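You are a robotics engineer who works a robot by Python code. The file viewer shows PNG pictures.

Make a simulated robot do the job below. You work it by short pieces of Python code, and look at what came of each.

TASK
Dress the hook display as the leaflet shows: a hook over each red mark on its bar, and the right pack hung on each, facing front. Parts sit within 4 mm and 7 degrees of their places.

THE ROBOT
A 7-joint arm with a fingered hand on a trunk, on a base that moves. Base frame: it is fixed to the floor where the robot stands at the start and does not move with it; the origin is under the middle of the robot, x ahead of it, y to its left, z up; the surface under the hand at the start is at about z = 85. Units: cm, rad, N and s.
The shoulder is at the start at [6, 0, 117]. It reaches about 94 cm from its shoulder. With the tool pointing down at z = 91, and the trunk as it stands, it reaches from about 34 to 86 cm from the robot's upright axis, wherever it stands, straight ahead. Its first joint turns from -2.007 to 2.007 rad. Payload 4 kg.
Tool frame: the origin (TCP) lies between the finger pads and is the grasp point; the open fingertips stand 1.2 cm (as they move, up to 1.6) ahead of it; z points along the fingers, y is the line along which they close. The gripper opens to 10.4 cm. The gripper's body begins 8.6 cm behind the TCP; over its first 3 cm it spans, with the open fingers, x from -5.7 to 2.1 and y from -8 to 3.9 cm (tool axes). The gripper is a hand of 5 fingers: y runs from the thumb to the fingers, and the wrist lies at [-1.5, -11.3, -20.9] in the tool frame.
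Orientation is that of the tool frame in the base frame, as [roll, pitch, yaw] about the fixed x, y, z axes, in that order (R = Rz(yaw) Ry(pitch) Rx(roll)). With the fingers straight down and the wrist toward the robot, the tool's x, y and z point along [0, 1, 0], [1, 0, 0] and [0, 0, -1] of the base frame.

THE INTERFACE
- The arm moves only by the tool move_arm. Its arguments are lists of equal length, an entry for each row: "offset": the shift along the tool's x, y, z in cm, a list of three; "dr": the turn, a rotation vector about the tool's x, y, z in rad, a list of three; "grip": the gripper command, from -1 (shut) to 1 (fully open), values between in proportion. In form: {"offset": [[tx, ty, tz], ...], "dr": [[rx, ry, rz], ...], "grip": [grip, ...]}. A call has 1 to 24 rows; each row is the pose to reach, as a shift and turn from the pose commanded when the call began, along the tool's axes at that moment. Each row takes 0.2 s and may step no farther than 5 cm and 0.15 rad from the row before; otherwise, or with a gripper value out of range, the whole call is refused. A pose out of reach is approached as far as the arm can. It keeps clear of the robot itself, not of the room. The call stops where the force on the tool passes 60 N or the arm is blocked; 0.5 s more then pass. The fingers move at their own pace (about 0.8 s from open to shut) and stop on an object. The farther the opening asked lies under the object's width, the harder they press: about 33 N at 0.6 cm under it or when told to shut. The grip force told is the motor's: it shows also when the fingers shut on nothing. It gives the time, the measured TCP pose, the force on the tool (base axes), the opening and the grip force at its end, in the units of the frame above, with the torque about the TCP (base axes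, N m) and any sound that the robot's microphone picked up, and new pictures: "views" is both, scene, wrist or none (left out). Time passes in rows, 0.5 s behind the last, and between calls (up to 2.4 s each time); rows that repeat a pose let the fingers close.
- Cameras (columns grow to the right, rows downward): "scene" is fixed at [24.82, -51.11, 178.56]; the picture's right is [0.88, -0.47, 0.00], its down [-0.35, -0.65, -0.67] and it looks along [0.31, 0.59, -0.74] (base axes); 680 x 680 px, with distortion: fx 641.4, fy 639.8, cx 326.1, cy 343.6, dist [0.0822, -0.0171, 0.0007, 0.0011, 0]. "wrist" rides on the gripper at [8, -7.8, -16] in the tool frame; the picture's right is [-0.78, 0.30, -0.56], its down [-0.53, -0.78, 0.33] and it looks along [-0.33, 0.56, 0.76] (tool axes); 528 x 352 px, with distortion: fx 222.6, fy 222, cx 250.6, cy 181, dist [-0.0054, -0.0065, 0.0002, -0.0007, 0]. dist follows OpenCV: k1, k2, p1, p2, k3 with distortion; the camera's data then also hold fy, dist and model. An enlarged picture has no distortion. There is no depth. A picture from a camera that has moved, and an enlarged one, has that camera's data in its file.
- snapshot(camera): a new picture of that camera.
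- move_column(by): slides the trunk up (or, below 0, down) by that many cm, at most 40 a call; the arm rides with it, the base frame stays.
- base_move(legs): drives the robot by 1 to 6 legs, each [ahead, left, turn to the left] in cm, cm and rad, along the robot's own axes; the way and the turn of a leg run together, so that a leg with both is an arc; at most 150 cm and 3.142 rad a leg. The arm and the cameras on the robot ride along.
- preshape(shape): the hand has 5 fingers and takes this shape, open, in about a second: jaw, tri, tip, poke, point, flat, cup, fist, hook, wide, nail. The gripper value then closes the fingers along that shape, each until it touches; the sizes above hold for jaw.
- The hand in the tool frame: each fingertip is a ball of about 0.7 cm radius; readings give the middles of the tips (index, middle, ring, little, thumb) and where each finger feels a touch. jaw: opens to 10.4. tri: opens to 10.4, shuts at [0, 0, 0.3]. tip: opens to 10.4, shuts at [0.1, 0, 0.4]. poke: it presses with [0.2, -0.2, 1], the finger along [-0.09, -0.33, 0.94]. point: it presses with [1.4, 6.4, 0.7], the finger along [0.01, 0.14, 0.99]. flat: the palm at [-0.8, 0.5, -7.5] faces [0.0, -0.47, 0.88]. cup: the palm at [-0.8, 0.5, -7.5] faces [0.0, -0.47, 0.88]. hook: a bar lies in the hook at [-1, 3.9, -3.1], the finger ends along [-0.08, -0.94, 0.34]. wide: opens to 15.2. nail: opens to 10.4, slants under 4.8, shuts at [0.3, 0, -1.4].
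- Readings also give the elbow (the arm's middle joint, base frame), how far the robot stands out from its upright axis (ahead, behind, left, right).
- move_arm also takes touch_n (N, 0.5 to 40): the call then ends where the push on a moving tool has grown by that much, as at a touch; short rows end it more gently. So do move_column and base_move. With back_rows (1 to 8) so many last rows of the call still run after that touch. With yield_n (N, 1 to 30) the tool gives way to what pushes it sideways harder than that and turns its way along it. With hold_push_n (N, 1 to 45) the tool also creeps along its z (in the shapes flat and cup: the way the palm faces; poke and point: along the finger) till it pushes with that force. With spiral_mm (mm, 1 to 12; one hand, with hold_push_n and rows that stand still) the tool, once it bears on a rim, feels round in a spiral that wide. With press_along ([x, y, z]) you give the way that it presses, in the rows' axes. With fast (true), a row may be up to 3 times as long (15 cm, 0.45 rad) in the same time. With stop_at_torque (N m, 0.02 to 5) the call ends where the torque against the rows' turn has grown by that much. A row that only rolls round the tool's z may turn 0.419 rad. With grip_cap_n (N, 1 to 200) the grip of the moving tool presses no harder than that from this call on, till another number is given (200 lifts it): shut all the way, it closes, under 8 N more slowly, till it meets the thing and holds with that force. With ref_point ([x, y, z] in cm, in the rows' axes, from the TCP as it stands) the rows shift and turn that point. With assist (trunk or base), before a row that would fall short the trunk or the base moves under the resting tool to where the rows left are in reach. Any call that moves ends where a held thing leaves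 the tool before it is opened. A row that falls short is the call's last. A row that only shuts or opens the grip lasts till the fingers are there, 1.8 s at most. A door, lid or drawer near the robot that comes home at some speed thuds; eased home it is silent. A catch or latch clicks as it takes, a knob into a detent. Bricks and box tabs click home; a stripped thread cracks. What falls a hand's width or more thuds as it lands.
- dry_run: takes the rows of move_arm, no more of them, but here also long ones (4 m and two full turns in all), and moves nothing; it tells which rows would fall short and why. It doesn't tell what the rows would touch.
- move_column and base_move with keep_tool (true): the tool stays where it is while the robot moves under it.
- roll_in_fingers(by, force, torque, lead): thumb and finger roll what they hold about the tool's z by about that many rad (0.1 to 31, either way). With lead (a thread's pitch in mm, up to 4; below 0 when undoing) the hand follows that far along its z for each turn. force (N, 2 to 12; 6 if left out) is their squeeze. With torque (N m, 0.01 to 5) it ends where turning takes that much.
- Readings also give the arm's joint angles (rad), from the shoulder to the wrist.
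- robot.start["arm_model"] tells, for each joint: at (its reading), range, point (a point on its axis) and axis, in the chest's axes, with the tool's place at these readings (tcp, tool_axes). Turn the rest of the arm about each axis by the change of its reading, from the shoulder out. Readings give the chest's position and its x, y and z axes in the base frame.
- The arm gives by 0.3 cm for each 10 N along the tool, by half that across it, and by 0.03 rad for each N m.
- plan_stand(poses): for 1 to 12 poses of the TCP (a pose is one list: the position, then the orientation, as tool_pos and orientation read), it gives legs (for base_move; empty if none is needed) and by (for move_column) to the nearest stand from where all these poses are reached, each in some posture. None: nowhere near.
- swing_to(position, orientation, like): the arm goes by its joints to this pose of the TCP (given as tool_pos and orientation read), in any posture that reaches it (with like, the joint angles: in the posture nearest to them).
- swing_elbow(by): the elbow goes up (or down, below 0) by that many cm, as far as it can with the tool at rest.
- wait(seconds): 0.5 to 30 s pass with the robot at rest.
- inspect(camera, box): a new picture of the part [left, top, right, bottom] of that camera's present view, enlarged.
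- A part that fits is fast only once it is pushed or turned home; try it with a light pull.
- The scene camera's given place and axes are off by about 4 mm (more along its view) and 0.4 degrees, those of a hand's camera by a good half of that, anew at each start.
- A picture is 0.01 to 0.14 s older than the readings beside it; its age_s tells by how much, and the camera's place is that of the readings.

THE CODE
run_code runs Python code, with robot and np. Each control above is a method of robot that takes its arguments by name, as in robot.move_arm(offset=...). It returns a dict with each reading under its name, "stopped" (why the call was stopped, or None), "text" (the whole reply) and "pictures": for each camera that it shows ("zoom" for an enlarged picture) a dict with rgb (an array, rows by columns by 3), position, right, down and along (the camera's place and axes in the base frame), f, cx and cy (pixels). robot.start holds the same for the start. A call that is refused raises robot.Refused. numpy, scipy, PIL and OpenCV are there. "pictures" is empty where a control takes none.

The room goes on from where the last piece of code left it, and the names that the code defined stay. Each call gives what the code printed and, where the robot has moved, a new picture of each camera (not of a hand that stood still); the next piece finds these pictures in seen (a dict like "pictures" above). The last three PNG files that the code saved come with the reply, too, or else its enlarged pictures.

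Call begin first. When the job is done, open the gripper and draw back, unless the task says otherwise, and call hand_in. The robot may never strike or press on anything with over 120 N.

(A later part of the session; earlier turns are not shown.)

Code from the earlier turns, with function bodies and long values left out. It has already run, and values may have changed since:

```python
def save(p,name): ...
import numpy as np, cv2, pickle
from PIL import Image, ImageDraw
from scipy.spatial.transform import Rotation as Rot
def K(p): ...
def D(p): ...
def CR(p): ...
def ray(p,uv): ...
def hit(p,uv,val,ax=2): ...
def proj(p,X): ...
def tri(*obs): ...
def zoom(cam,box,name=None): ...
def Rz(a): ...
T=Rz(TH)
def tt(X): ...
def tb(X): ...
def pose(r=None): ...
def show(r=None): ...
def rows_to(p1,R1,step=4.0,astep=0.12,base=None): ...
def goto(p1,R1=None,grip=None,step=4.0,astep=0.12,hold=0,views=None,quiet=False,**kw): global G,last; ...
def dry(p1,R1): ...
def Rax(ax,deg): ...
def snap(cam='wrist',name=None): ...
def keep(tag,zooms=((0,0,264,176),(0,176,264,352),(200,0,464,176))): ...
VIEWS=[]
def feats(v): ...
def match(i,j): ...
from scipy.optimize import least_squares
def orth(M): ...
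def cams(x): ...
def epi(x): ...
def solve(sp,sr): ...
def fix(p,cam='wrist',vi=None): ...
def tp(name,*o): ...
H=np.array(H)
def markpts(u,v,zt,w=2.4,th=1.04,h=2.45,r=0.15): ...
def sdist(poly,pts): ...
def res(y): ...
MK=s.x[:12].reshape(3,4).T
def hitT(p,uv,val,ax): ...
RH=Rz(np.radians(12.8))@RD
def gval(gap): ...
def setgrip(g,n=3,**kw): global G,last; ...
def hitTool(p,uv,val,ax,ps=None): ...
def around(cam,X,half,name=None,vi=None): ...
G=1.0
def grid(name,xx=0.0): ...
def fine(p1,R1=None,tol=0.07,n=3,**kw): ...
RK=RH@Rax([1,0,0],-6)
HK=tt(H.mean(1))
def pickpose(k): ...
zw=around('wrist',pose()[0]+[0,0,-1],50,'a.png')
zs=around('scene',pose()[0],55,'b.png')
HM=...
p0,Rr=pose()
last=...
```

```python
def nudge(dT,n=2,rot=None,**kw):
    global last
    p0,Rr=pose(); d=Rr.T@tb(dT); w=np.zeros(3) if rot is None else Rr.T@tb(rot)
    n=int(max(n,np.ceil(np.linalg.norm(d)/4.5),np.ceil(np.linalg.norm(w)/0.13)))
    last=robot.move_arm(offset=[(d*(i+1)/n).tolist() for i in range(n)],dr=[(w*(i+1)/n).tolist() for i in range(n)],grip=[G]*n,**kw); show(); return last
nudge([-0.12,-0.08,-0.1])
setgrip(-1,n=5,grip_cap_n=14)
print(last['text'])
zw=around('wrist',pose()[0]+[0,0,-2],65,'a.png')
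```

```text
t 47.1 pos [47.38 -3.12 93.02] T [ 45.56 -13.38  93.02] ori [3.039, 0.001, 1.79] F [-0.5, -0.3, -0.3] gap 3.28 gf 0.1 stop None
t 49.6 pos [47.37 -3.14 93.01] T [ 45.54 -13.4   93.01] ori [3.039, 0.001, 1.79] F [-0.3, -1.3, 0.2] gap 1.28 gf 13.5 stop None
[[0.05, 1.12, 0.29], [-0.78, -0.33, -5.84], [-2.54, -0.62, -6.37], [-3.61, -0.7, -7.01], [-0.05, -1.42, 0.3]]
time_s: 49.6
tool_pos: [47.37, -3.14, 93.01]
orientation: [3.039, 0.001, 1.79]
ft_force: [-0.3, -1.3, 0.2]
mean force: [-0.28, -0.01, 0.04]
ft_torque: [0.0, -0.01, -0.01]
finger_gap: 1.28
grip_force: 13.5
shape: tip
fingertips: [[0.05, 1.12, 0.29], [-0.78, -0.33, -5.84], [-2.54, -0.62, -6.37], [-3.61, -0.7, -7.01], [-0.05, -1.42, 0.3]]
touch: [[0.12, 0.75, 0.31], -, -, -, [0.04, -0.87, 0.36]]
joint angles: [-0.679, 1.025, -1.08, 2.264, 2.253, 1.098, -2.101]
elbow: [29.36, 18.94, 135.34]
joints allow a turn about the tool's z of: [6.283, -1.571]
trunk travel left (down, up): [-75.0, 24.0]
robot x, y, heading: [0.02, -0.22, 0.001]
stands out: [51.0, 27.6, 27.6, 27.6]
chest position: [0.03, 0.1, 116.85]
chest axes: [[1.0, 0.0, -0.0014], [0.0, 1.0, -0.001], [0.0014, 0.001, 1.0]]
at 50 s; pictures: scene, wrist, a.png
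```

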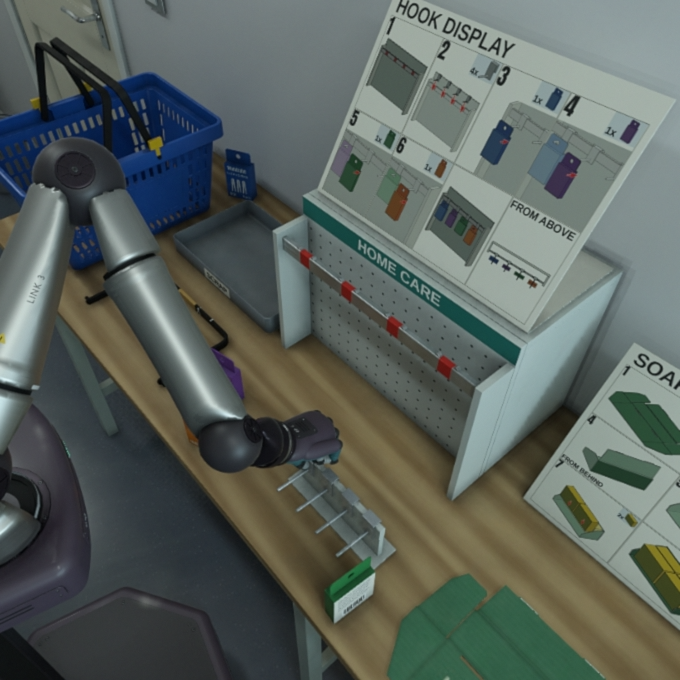

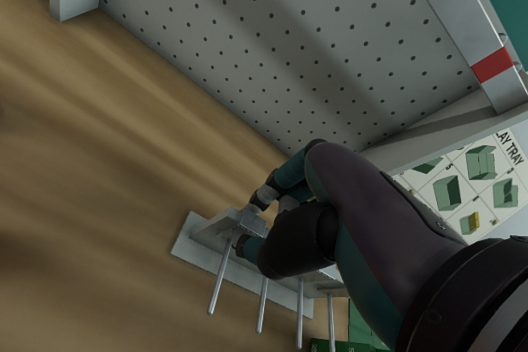

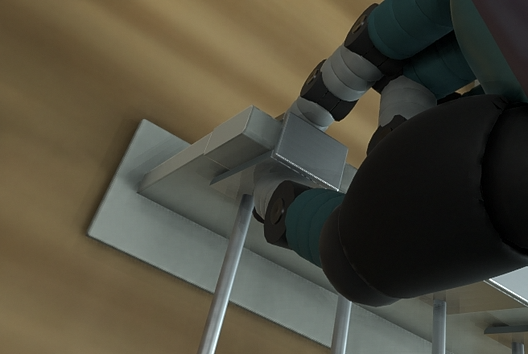

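```python
nudge([0,0,6],n=8,touch_n=6)
print(last['fingertips'],last.get('touch'))
HB=[160,185,370,325]
zw=fix(zoom('wrist',HB,'a.png')); zw2=fix(zoom('wrist',[195,190,295,257],'b.png')); zs=around('scene',pose()[0]+[-2,0,-2],45,'c.png')
```

```text
t 52.6 pos [47.28 -3.16 99.14] T [ 45.45 -13.4   99.14] ori [3.039, 0.001, 1.788] F [-0.8, 1.1, 0.0] gap 1.26 gf 13.9 stop None
[[0.05, 1.12, 0.29], [-0.73, -0.17, -5.92], [-2.43, -0.47, -6.62], [-3.76, -0.53, -7.08], [-0.05, -1.42, 0.3]] [[0.21, 0.67, 0.29], None, None, None, [-0.04, -0.87, 0.28]]
at 53 s; pictures: scene, wrist, a.png, b.png, c.png
```

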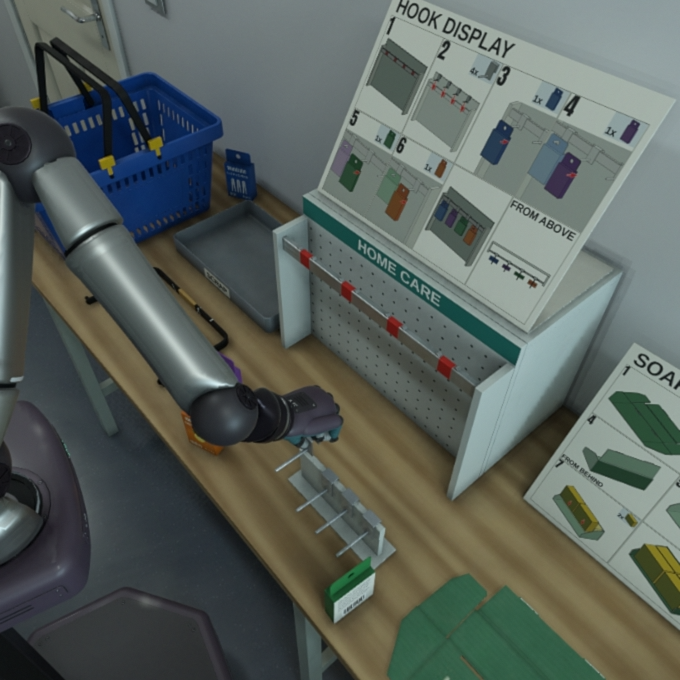

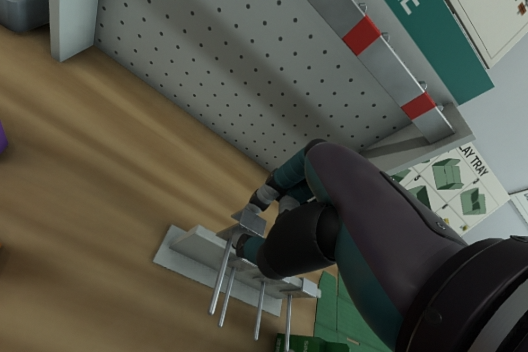

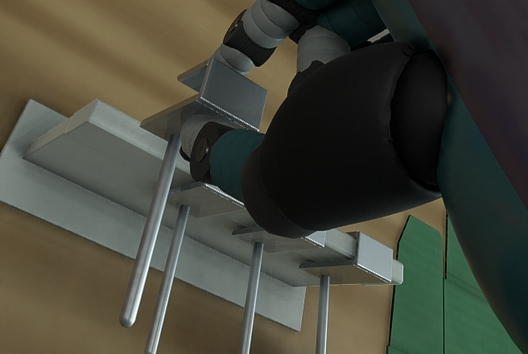

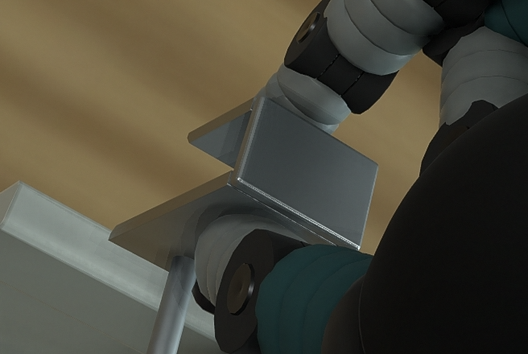

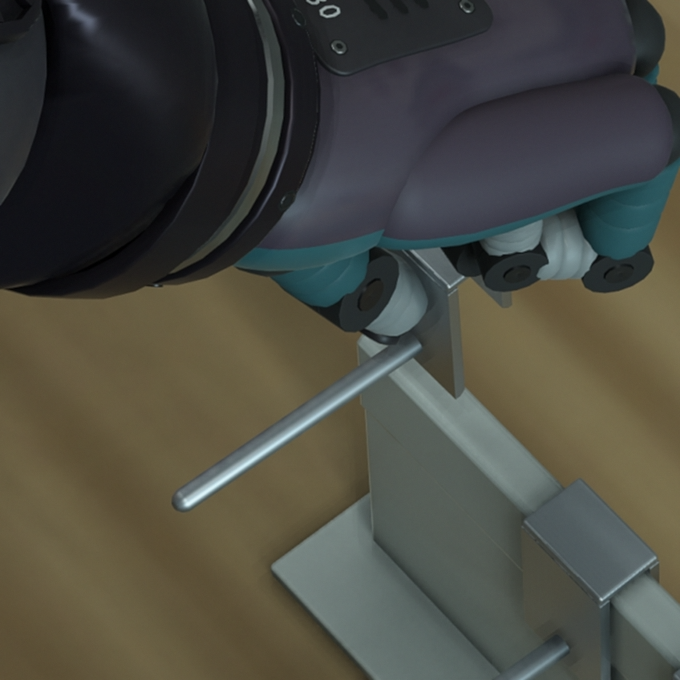

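```python
def fitbody(model,obs,X0,R0b=np.eye(3)):
    # returns position (table frame) and rotation (table frame)
    def f(y):
        Rb=Rot.from_rotvec(y[3:]).as_matrix()@R0b
        out=[]
        for p,k,uv in obs:
            X=tb(y[:3]+Rb@np.array(model[k],float))
            out.append((proj(p,X)[0]-uv)*np.linalg.norm(X-p['position'])/p['f'])
        return np.concatenate(out)
    s=least_squares(f,np.r_[X0,0,0,0]); 
    print('fit T',s.x[:3],'rot deg',np.degrees(s.x[3:]),'res',np.abs(s.fun).max())
    return s.x[:3],Rot.from_rotvec(s.x[3:]).as_matrix()@R0b
def inhand(X,Rb):
    p0,Rr=pose(); return Rr.T@(tb(X)-p0),Rr.T@T@Rb
def toolfor(X,Rb,ih):
    Rr=T@Rb@ih[1].T; return tb(X)-Rr@ih[0],Rr
def where(ih):
    p0,Rr=pose(); return tt(p0+Rr@ih[0]),np.degrees(Rot.from_matrix(T.T@Rr@ih[1]).as_rotvec())
ow=[(zw2,'FL',(238,180)),(zw2,'BL',(261,99)),(zw2,'BR',(377,164)),(zw2,'FR',(358,248)),(zw2,'PL',(109,238)),(zw,'tip',(127,321))]
os_=[(zs,'tip',(183,499)),(zs,'root',(415,345)),(zs,'PR',(457,398)),(zs,'FR',(449,290))]
fitbody(HM,ow,tt(pose()[0]))
X,Rb=fitbody(HM,ow+os_,tt(pose()[0])); IH=inhand(X,Rb); print(IH)
```

```text
fit T [ 45.38 -13.55  99.88] rot deg [ 0.52 -1.35  1.58] res 0.044722569399402966
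fit T [ 45.42 -13.56  99.88] rot deg [ 0.08 -1.01  1.08] res 0.0846395652315555
(array([-0.16,  0.04, -0.74]), array([[ 0.02,  1.  , -0.  ],
       [ 1.  , -0.02,  0.08],
       [ 0.08, -0.  , -1.  ]]))
at 53 s; pictures: none, as the robot has not moved
```

```python
RB=Rz(np.radians(0.2))
def hookto(X,**kw):
    p,R=toolfor(np.array(X,float),RB,IH); goto(p,R,**kw); print('hook at',*where(IH))
hookto([48,-8,116]); hookto([58,7,117.5]); hookto([61.5,7,115.2],step=1.0,touch_n=4)
zw=fix(zoom('wrist',HB,'a.png')); zw2=fix(zoom('wrist',[195,190,295,257],'b.png')); zs=around('scene',tb([61,7,112]),40,'c.png')
```

```text
t 54.2 pos [ 48.5    2.81 115.1 ] T [ 47.94  -7.84 115.1 ] ori [3.052, 0.005, 1.773] F [0.2, 0.8, -0.7] gap 1.24 gf 13.9 stop None
hook at [ 47.92  -7.99 115.84] [-0.14 -0.26  0.22]
t 55.6 pos [ 55.08  19.81 116.97] T [ 58.07   7.32 116.97] ori [3.059, -0.006, 1.773] F [0.4, -0.5, -0.3] gap 1.24 gf 14.0 stop None
hook at [ 58.05   7.15 117.71] [0.5  0.12 0.22]
t 57.8 pos [ 58.25  20.28 114.37] T [ 61.27   7.08 114.37] ori [3.056, 0.002, 1.775] F [-0.4, -0.6, -0.2] gap 1.26 gf 13.8 stop None
hook at [ 61.25   6.93 115.11] [ 0.03 -0.04  0.34]
at 58 s; pictures: scene, wrist, a.png, b.png, c.png
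```

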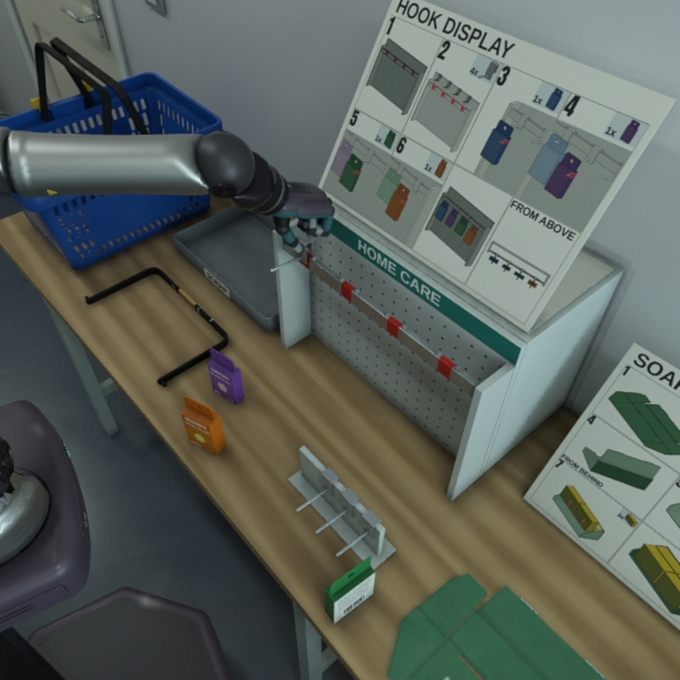

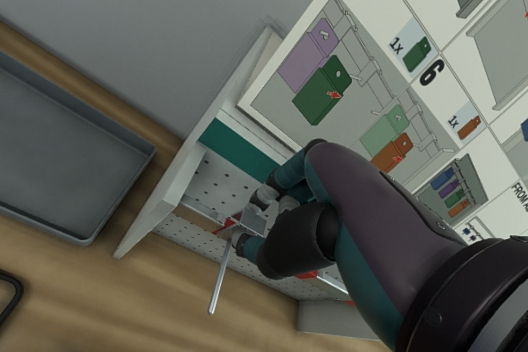

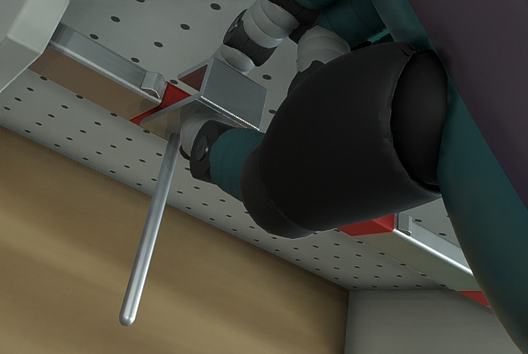

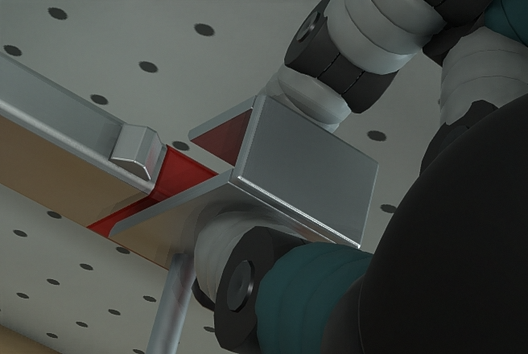

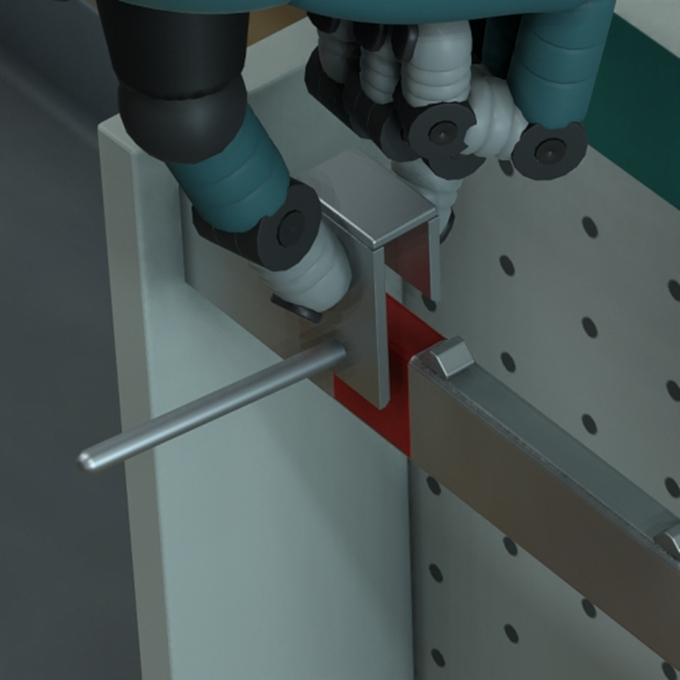

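```python
os_=[(zs,'tip',(88,461)),(zs,'root',(340,352)),(zs,'PR',(381,408)),(zs,'FR',(373,246)),(zs,'BR',(438,211)),(zs,'BL',(349,150))]
ow=[(zw2,'FL',(238,180)),(zw2,'BL',(261,98)),(zw2,'BR',(378,163)),(zw2,'FR',(358,248)),(zw2,'PL',(109,237)),(zw,'tip',(126,319))]
fitbody(HM,ow,tt(pose()[0])); X,Rb=fitbody(HM,ow+os_,tt(pose()[0]))
def overlay(p,segs,name):
    im=Image.fromarray(p['rgb']).resize((p['rgb'].shape[1]*2,p['rgb'].shape[0]*2),Image.BICUBIC) if p['rgb'].shape[0]<500 else Image.fromarray(p['rgb'])
    s=im.size[0]/p['rgb'].shape[1]; d=ImageDraw.Draw(im)
    for pts,col in segs:
        q=(proj(p,tb(pts))+0.5)*s-0.5; d.line([tuple(a) for a in q],fill=col)
    im.save(name)
def marksegs(k):
    u,v,z=MK[k]; return [([[u-.515,v+s*1.12,z-2.49],[u-.515,v+s*1.12,z],[u+.515,v+s*1.12,z]],'yellow') for s in (-1,1)]+[([[u-.515,v-4,z-2.49],[u-.515,v+4,z-2.49]],'yellow')]
def hooksegs(X,Rb):
    g=lambda ks:[X+Rb@np.array(HM[k]) for k in ks]
    return [(g(['FL','BL','BR','FR','FL','PL','PR','FR']),'cyan'),(g(['root','tip']),'cyan')]
overlay(zw2,marksegs(0)+hooksegs(X,Rb),'a.png');overlay(zs,marksegs(0)+hooksegs(X,Rb),'b.png')
```

```text
fit T [ 61.52   7.09 115.04] rot deg [ 0.54 -0.7   0.6 ] res 0.04871917035642656
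fit T [ 61.55   7.09 115.04] rot deg [ 0.17 -0.25  0.16] res 0.08596623531794959
at 58 s; pictures: a.png, b.png
```

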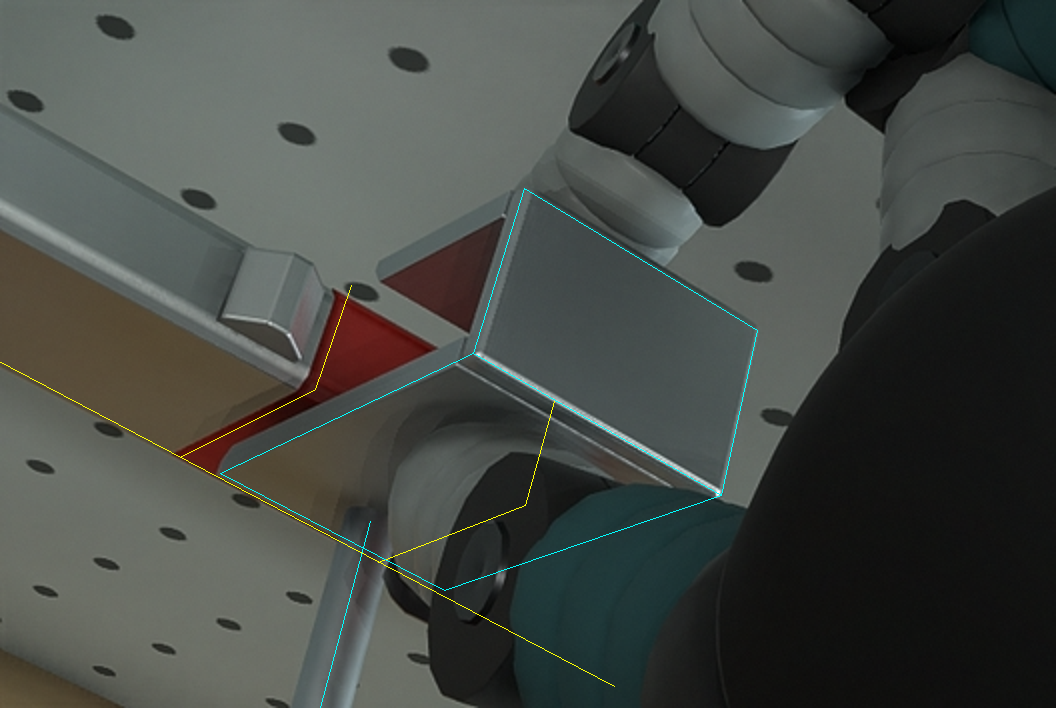

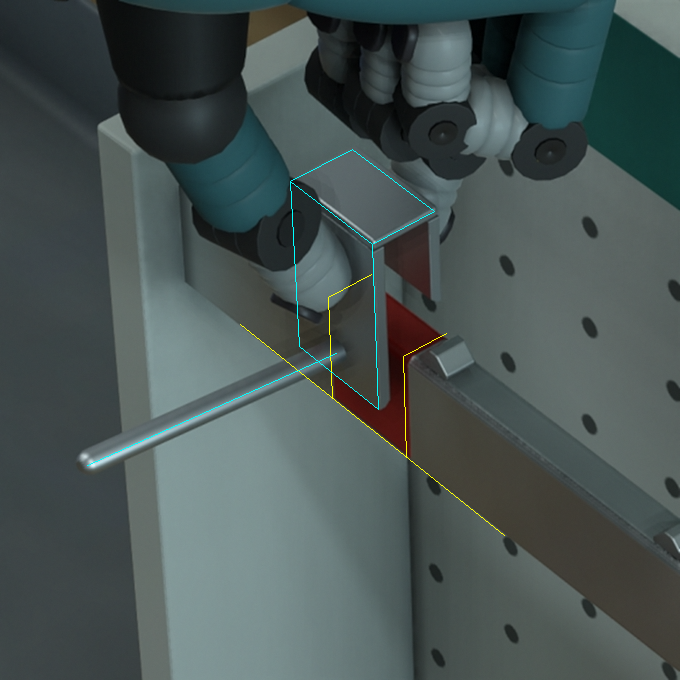

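```python
def settle():
    global last
    st=last['stopped']; last=robot.wait(seconds=0.5); last['stopped']=st
settle(); show(); print(where(IH)); print(last.get('mean force'))
IH=inhand(X,Rb)
nudge(np.r_[MK[0][:2],114.8]-X,n=3,touch_n=2.5); settle(); print(where(IH),last.get('mean force'))
zw2=fix(zoom('wrist',[195,190,295,257],'b.png')); zs=around('scene',tb([61,7,112]),40,'c.png')
```

```text
t 58.3 pos [ 58.24  20.28 114.38] T [ 61.26   7.09 114.38] ori [3.056, 0.002, 1.775] F [0.8, 0.0, -0.3] gap 1.26 gf 14.1 stop None
(array([ 61.24,   6.93, 115.12]), array([ 0.03, -0.04,  0.34]))
[0.02, 0.36, -0.39]
t 59.3 pos [ 58.81  20.39 114.27] T [ 61.84   7.07 114.27] ori [3.056, 0.002, 1.775] F [-0.9, -0.4, 0.2] gap 1.25 gf 14.1 stop None
(array([ 62.18,   6.94, 114.69]), array([ 0.17, -0.25,  0.16])) [0.16, 0.43, -0.21]
at 60 s; pictures: scene, wrist, b.png, c.png
```

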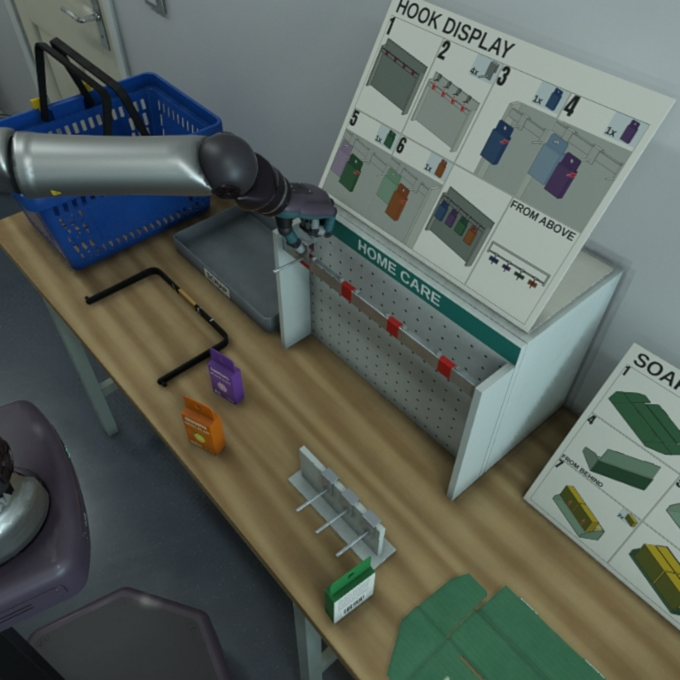

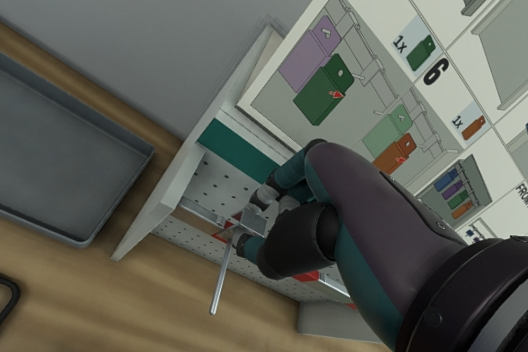

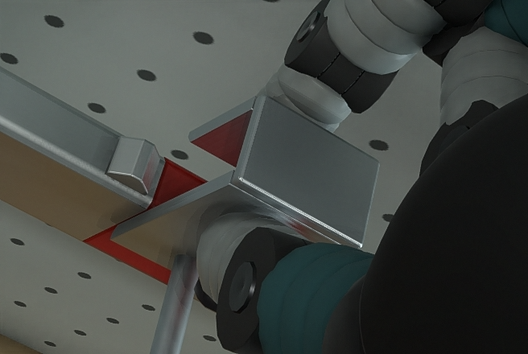

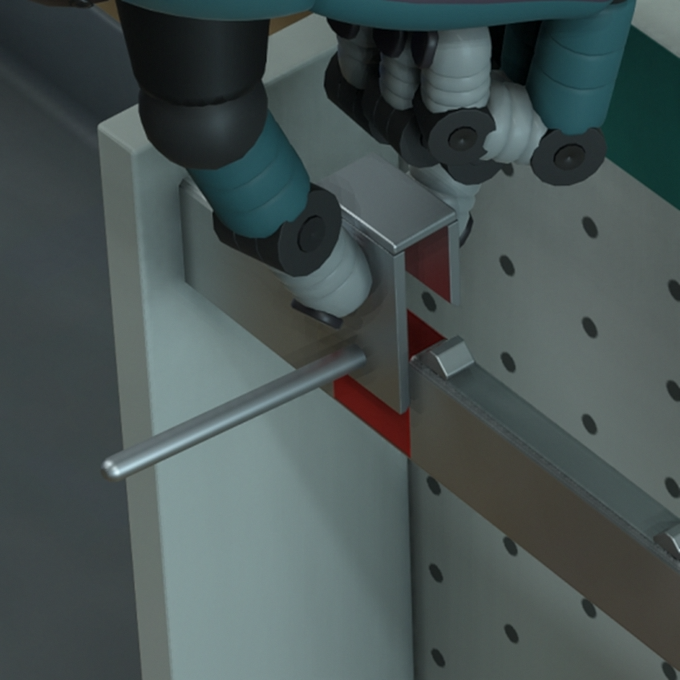

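```python
os_=[(zs,'tip',(113,468)),(zs,'root',(361,356)),(zs,'PR',(402,412)),(zs,'FR',(394,251)),(zs,'BR',(457,215)),(zs,'BL',(370,154))]
ow=[(zw2,'FL',(240,180)),(zw2,'BL',(262,98)),(zw2,'BR',(379,163)),(zw2,'FR',(360,248)),(zw2,'PL',(111,237))]
X,Rb=fitbody(HM,ow+os_,tt(pose()[0]))
for v in VIEWS:
    pp,RR=v['pose']; print(RR.T@(v['position']-pp), Rot.from_matrix(RR.T@orth(CR(v))).as_rotvec()*1000)
v=snap('wrist');pp,RR=pose();print(RR.T@(v['position']-pp), Rot.from_matrix(RR.T@orth(CR(v))).as_rotvec()*1000)
r=robot.snapshot(camera='wrist');print(r['text'])
```

```text
fit T [ 61.84   6.9  114.87] rot deg [ 0.1  -0.33  1.2 ] res 0.13059929440921136
[  7.98  -7.71 -15.98] [-675.28  673.61 2506.45]
[  7.92  -7.61 -15.99] [-672.89  671.82 2505.28]
[  8.02  -7.7  -15.92] [-673.62  672.46 2506.15]
[  8.13  -7.6  -15.87] [-677.07  670.29 2507.4 ]
[  7.94  -7.73 -15.98] [-673.72  672.54 2506.87]
[  8.19  -7.61 -15.91] [-673.12  673.35 2506.92]
[  7.89  -7.7  -15.94] [-672.6   672.06 2506.07]
[  8.    -7.75 -15.96] [-672.84  670.14 2507.2 ]
[  7.92  -7.7  -15.97] [-670.87  671.38 2506.  ]
[  8.07  -7.66 -15.97] [-676.02  670.87 2507.87]
[  7.99  -7.78 -16.05] [-672.34  672.27 2505.18]
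[  8.    -7.78 -15.92] [-672.32  669.64 2508.23]
taken
at 60 s; pictures: none, as the robot has not moved
```

```python
nudge([0.13,0.08,0],n=1)
nudge([0,0,-2.8],n=10,touch_n=4); settle(); print(last.get('mean force'),last['fingertips'])
zw2=fix(zoom('wrist',[195,190,295,257],'b.png')); zs=around('scene',tb([61,7,112]),40,'c.png')
```

```text
t 60.3 pos [ 58.92  20.4  114.03] T [ 61.95   7.06 114.03] ori [3.056, 0.002, 1.775] F [-0.7, -0.6, -0.5] gap 1.25 gf 13.9 stop None
t 62.7 pos [ 58.89  20.41 111.45] T [ 61.92   7.07 111.45] ori [3.056, 0.0, 1.775] F [-2.4, -0.6, 0.6] gap 1.28 gf 14.2 stop None
[-2.4, -0.57, 1.18] [[0.08, 1.09, 0.36], [-0.73, -0.17, -5.92], [-2.43, -0.47, -6.62], [-3.76, -0.53, -7.08], [0.01, -1.38, 0.24]]
at 63 s; pictures: scene, wrist, b.png, c.png
```

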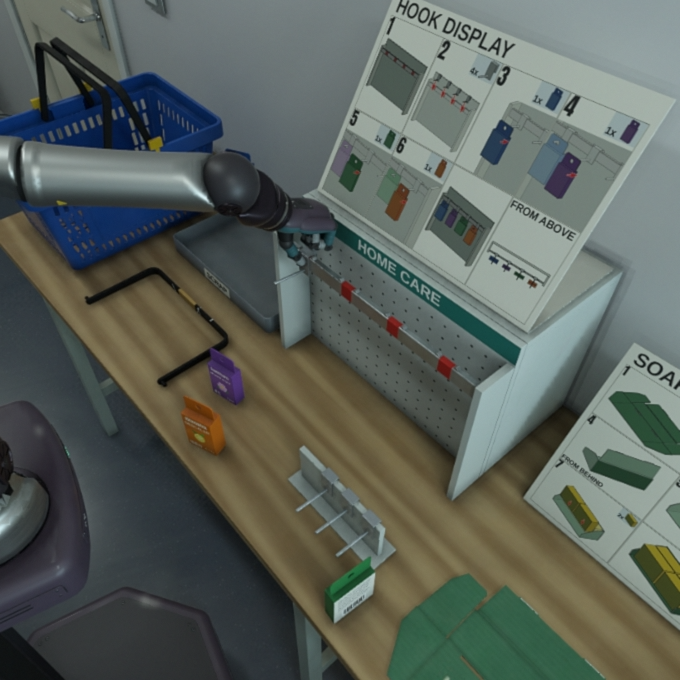

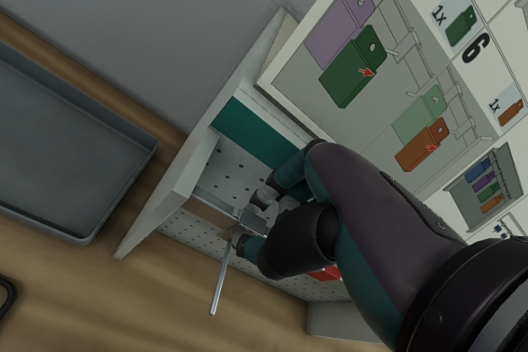

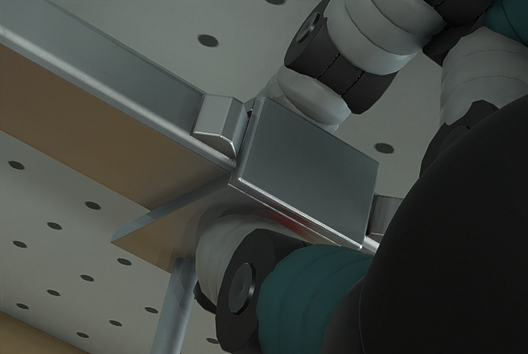

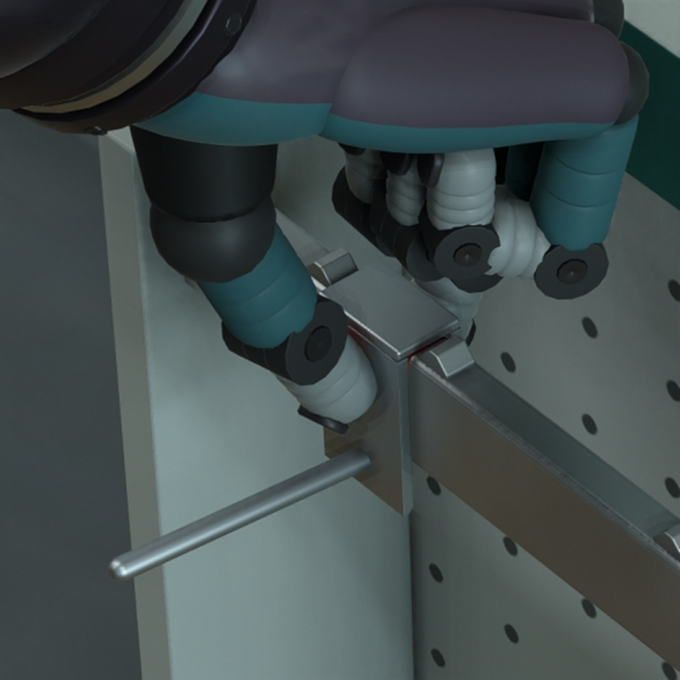

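```python
nudge([-0.05,0,-0.3],n=3,touch_n=5); settle(); print(last.get('mean force'))
setgrip(gval(2.8))
nudge([-0.3,0,3],n=3,touch_n=5); nudge([-5,0,4])
zs=around('scene',tb([61,7,111]),40,'c.png'); zw=around('wrist',tb([60,7,111]),40,'b.png')
X=np.r_[MK[0][:2],112.3]
overlay(zs,hooksegs(X,RB),'c.png');overlay(zw,hooksegs(X,RB),'b.png')
```

```text
t 64.1 pos [ 58.94  20.33 111.31] T [ 61.96   6.98 111.31] ori [3.052, -0.001, 1.774] F [-3.3, -0.6, 7.1] gap 1.29 gf 14.1 stop None
[-2.09, 0.33, 7.1]
t 67.1 pos [ 58.99  20.35 111.32] T [ 62.01   6.99 111.32] ori [3.055, -0.001, 1.776] F [0.1, -0.2, 0.4] gap 3.11 gf 0.1 stop None
[[0.03, 2.12, 0.45], [-0.9, -0.35, -4.8], [-2.52, -0.76, -5.58], [-3.6, -0.8, -6.27], [0.01, -2.22, 0.3]]
t 68.8 pos [ 58.65  20.29 114.04] T [ 61.66   7.01 114.04] ori [3.055, -0.001, 1.776] F [-0.8, -0.9, 0.7] gap 3.11 gf 0.0 stop None
t 69.6 pos [ 53.67  19.22 117.93] T [ 56.57   7.05 117.93] ori [3.052, 0.0, 1.774] F [-1.1, 0.6, 0.8] gap 3.11 gf 0.0 stop None
at 70 s; pictures: scene, wrist, c.png, b.png
```

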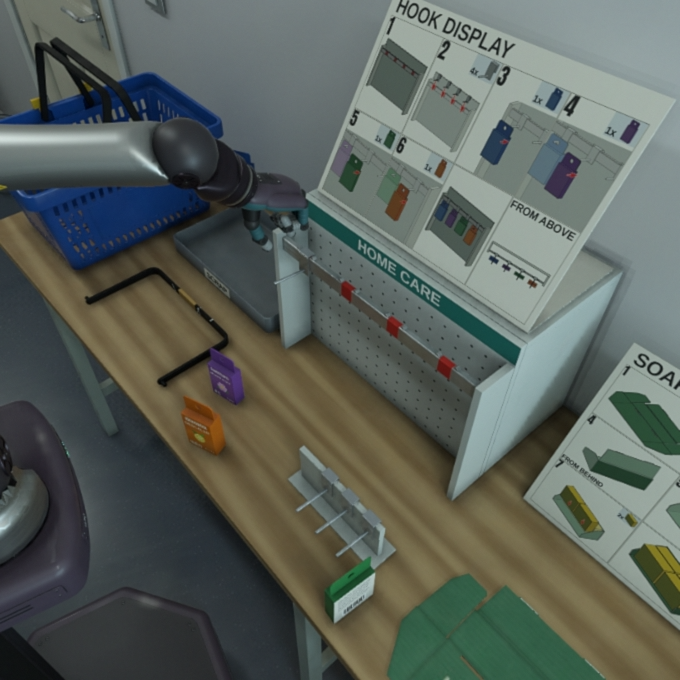

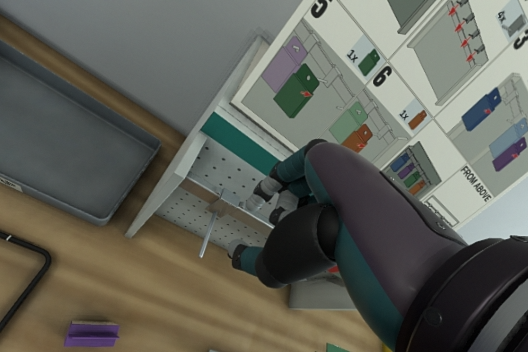

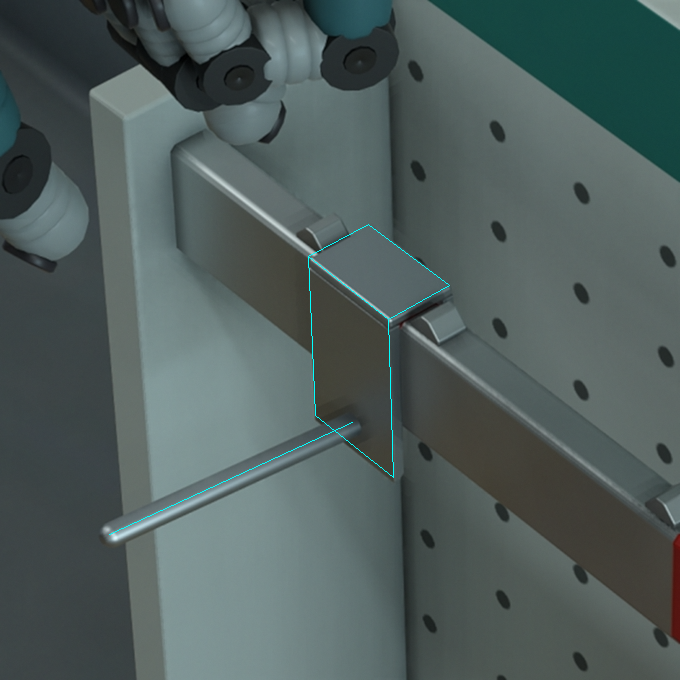

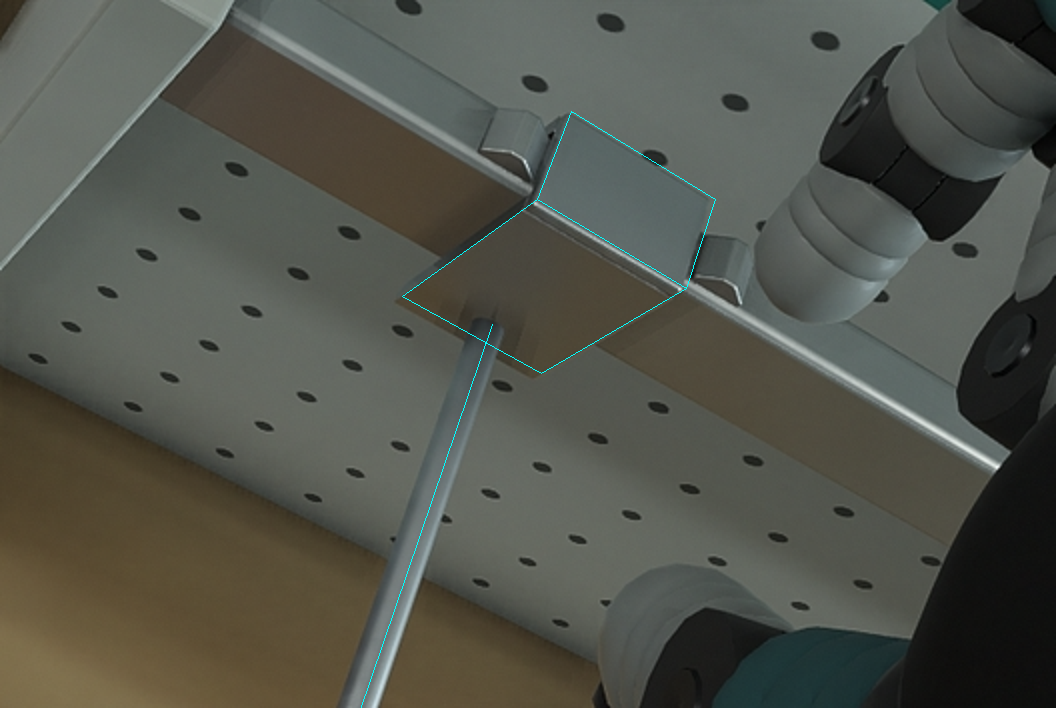

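```python
def meas(r=None):
    r=r or last
    return np.array(r['tool_pos'],float),Rot.from_euler('xyz',r['orientation']).as_matrix()
EST=[*meas(),1]
def pose(r=None):
    return meas(r) if r else (EST[0].copy(),EST[1].copy())
def reset_est():
    EST[:]=[*meas(),1]
def arm(offset,dr,grip,**kw):
    global last
    last=robot.move_arm(offset=offset,dr=dr,grip=grip,**kw)
    p=EST[0]+EST[1]@np.array(offset[-1]);R=EST[1]@Rot.from_rotvec(dr[-1]).as_matrix()
    pm,Rm=meas()
    if last['stopped'] or np.linalg.norm(pm-p)>0.6 or np.linalg.norm(Rot.from_matrix(R.T@Rm).as_rotvec())>0.04:
        if not last['stopped']: print('DEVIATION',tt(pm-p))
        reset_est()
    else:
        g=max(0.15,1/(EST[2]+1))
        EST[:]=[p+g*(pm-p),R@Rot.from_rotvec(g*Rot.from_matrix(R.T@Rm).as_rotvec()).as_matrix(),EST[2]+1]
    return last
def show(r=None):
    r=r or last
    print('t',r['time_s'],'est',tt(EST[0]),'read',tt(r['tool_pos']),'F(T)',tt(r.get('mean force',r['ft_force'])),'gap',r['finger_gap'],'gf',r['grip_force'],'stop',r['stopped'])
def goto(p1,R1=None,grip=None,step=4.0,astep=0.12,hold=0,quiet=False,**kw):
    global G
    if R1 is None: R1=pose()[1]
    if grip is not None: G=float(grip)
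    for it in range(8):
        d,w,n=rows_to(p1,R1,step,astep)
        m=min(n,24-hold)
        fr=[(i+1)/n for i in range(m)]+([1.0]*hold if m==n else [])
        arm([(d*f).tolist() for f in fr],[(w*f).tolist() for f in fr],[G]*len(fr),**kw)
        if last['stopped'] or m==n: break
    if not quiet or last['stopped']: show()
    if last['stopped'] and 'touch_n' not in kw: raise RuntimeError(last['stopped'])
    return last
def nudge(dT,n=2,rot=None,**kw):
    p0,Rr=pose(); d=Rr.T@tb(dT); w=np.zeros(3) if rot is None else Rr.T@tb(rot)
    n=int(max(n,np.ceil(np.linalg.norm(d)/4.5),np.ceil(np.linalg.norm(w)/0.13)))
    arm([(d*(i+1)/n).tolist() for i in range(n)],[(w*(i+1)/n).tolist() for i in range(n)],[G]*n,**kw); show(); return last
def setgrip(g,n=3,**kw):
    global G
    G=float(g); arm([[0,0,0]]*n,[[0,0,0]]*n,[G]*n,**kw); show(); print(last['fingertips'],last.get('touch')); return last
def must():
    if last['stopped']: raise RuntimeError(last['stopped'])
def approach_hook(k):
    goto(tb([48,tt(pose()[0])[1]-3,117]),RK,grip=gval(3.2))
    goto(pickpose(k)+[0,0,10],RK); goto(pickpose(k)+[0,0,3],RK)
    goto(pickpose(k),RK,step=1.0,touch_n=4); must()
    zw=fix(zoom('wrist',[195,180,315,260]))
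    overlay(zw,hooksegs(HK[k],RB),'a.png'); return zw
zw=approach_hook(1)
```

```text
t 70.8 est [ 48.01   4.07 117.08] read [ 48.02   4.09 117.16] F(T) [-0.17  0.14 -1.1 ] gap 3.46 gf 0.0 stop None
t 73.0 est [ 45.58 -17.86 103.11] read [ 45.57 -17.84 103.18] F(T) [ 0.08 -0.12  0.4 ] gap 3.46 gf 0.0 stop None
t 74.0 est [ 45.56 -17.88  96.09] read [ 45.45 -17.9   96.11] F(T) [ 0.29 -0.07  1.1 ] gap 3.44 gf 0.0 stop None
t 75.7 est [ 45.61 -17.89  93.11] read [ 45.68 -17.97  93.23] F(T) [-1.37  0.31  0.5 ] gap 3.44 gf 0.1 stop None
at 76 s; pictures: scene, wrist, a.png
```

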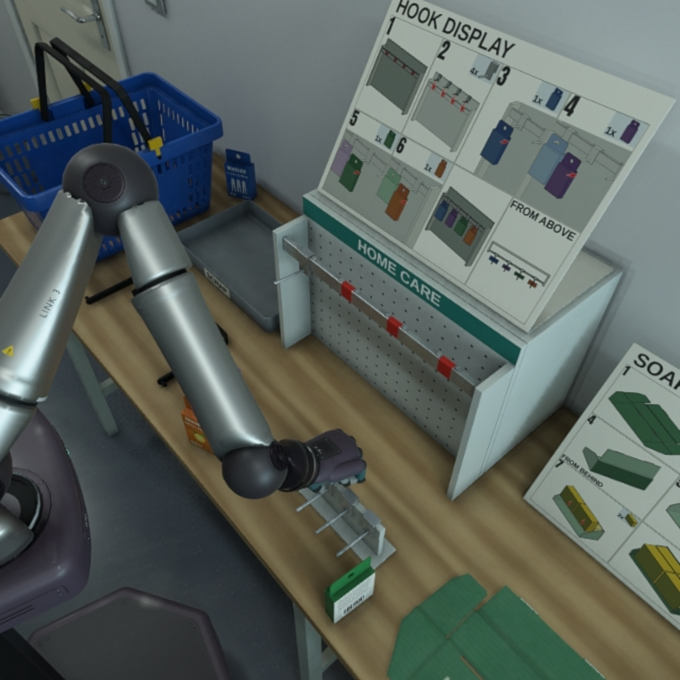

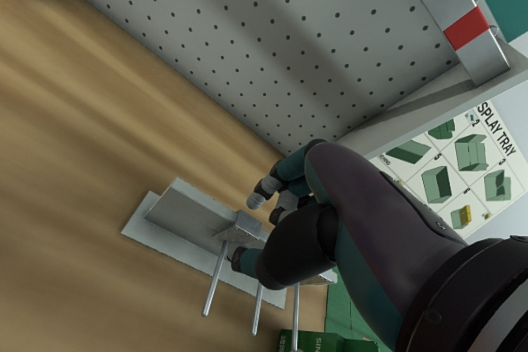

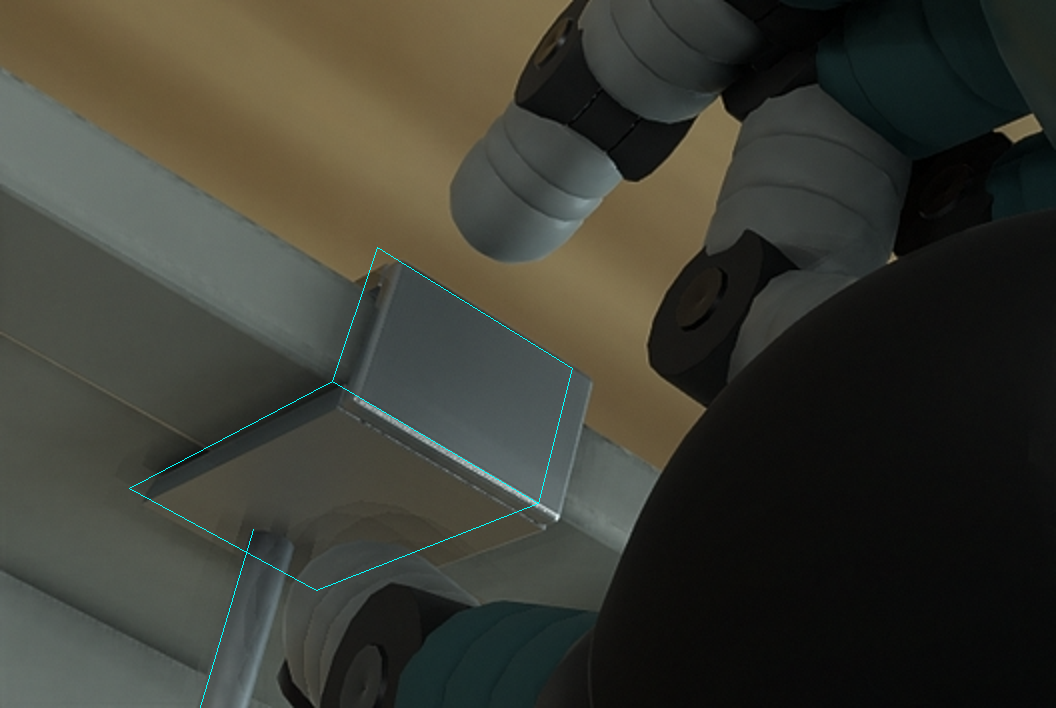

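```python
CT=np.mean([v['pose'][1].T@(v['position']-v['pose'][0]) for v in VIEWS],0)
CRt=Rot.from_matrix([v['pose'][1].T@orth(CR(v)) for v in VIEWS]).mean().as_matrix()
print(CT)
def wfix(p):
    q=dict(p);p0,Rr=pose();q['position']=p0+Rr@CT;q['right'],q['down'],q['along']=(Rr@CRt).T
    return fix(q)
raw=zoom('wrist',[195,180,315,260]); print('cam reading - est',tt(raw['position']-(pose()[0]+pose()[1]@CT)))
zw=wfix(raw)
ow=[(zw,'FL',(177,199)),(zw,'BL',(201,131)),(zw,'BR',(295,191)),(zw,'FR',(279,259)),(zw,'PL',(73,249))]
X,Rb=fitbody(HM,ow,HK[1]); print(inhand(X,Rb)[0])
overlay(zw,hooksegs(HK[1],RB),'a.png')
```

```text
[  8.01  -7.69 -15.96]
cam reading - est [ 0.04 -0.32  0.16]
fit T [ 45.53 -17.81  93.51] rot deg [ 0.86 -0.31  0.29] res 0.02299973036123754
[ 0.08 -0.03 -0.41]
at 76 s; pictures: a.png
```

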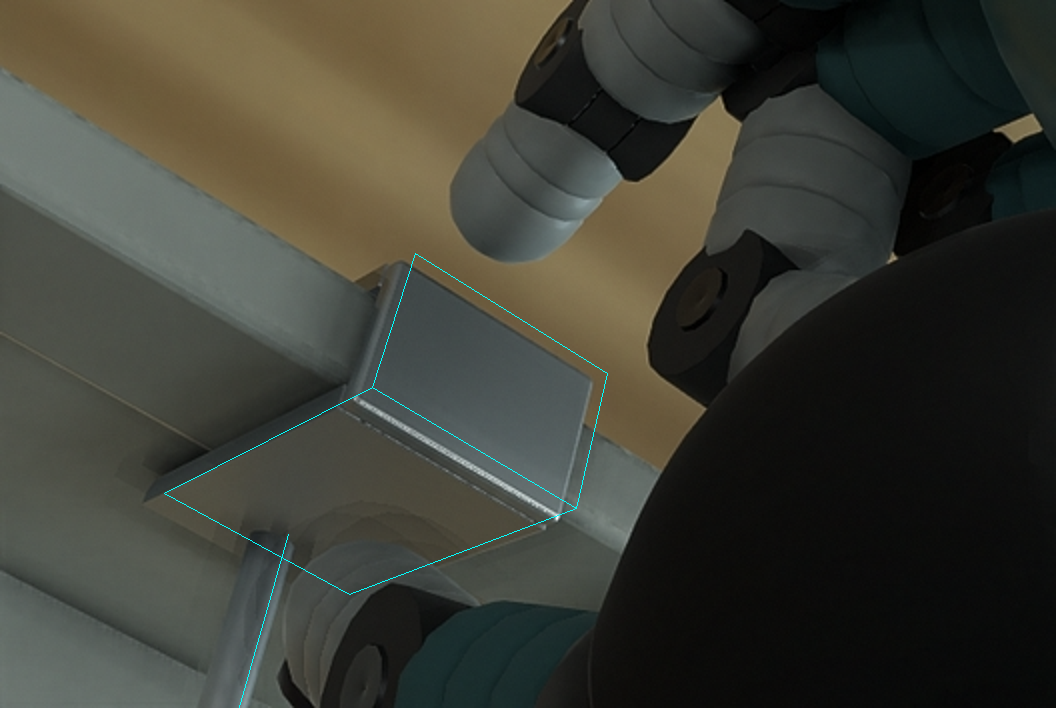

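```python
def take_hook(k):
    global IH
    setgrip(-1,n=5,grip_cap_n=14)
    assert 1.0<last['finger_gap']<1.6
    IH=(np.array([0,0,-0.6]),RK.T@T@RB)
    nudge([0,0,6],n=8,touch_n=6); must()
    hookto([48,(HK[k][1]+MK[k][1])/2,116]); hookto([58,MK[k][1],117.5]); hookto([61.5,MK[k][1],115.1],step=1.0,touch_n=4); must()
    look_hook(k)
def look_hook(k):
    global zw,zw2,zs
    zw=wfix(zoom('wrist',HB,'a.png')); zw2=wfix(zoom('wrist',[195,190,295,257],'b.png')); zs=around('scene',tb([61,MK[k][1],112]),42,'c.png')
nudge([-0.03,0.04,-0.15],n=1)
take_hook(1)
```

```text
t 76.2 est [ 45.58 -17.89  92.95] read [ 45.57 -18.09  92.92] F(T) [0.04 0.2  0.2 ] gap 3.44 gf 0.1 stop None
t 79.1 est [ 45.58 -17.92  92.95] read [ 45.59 -18.08  92.91] F(T) [ 0.57 -0.06 -0.02] gap 1.23 gf 14.0 stop None
[[0.11, 0.86, 0.42], [-0.84, -0.3, -5.77], [-2.56, -0.6, -6.53], [-3.64, -0.55, -7.08], [0.01, -1.61, 0.16]] [[0.09, 0.51, 0.31], None, None, None, [0.01, -1.11, 0.3]]
t 82.0 est [ 45.59 -17.92  98.96] read [ 45.67 -17.9   99.07] F(T) [ 0.02  1.02 -1.2 ] gap 1.22 gf 13.9 stop None
t 83.5 est [ 48.06 -10.43 115.43] read [ 48.03 -10.4  115.6 ] F(T) [-0.63 -0.06 -0.1 ] gap 1.21 gf 13.4 stop None
hook at [ 47.99 -10.43 116.03] [-0.02 -0.01  0.16]
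t 84.8 est [ 58.1   -2.95 116.89] read [ 58.33  -2.68 116.82] F(T) [-0.72  0.47 -0.2 ] gap 1.21 gf 14.2 stop None
hook at [ 58.04  -2.95 117.49] [-0.03  0.04  0.16]
t 87.0 est [ 61.56  -3.   114.51] read [ 61.53  -3.04 114.55] F(T) [-0.27  0.16 -0.1 ] gap 1.21 gf 14.0 stop None
hook at [ 61.5   -3.   115.11] [0.   0.02 0.16]
at 87 s; pictures: scene, wrist, a.png, b.png, c.png
```

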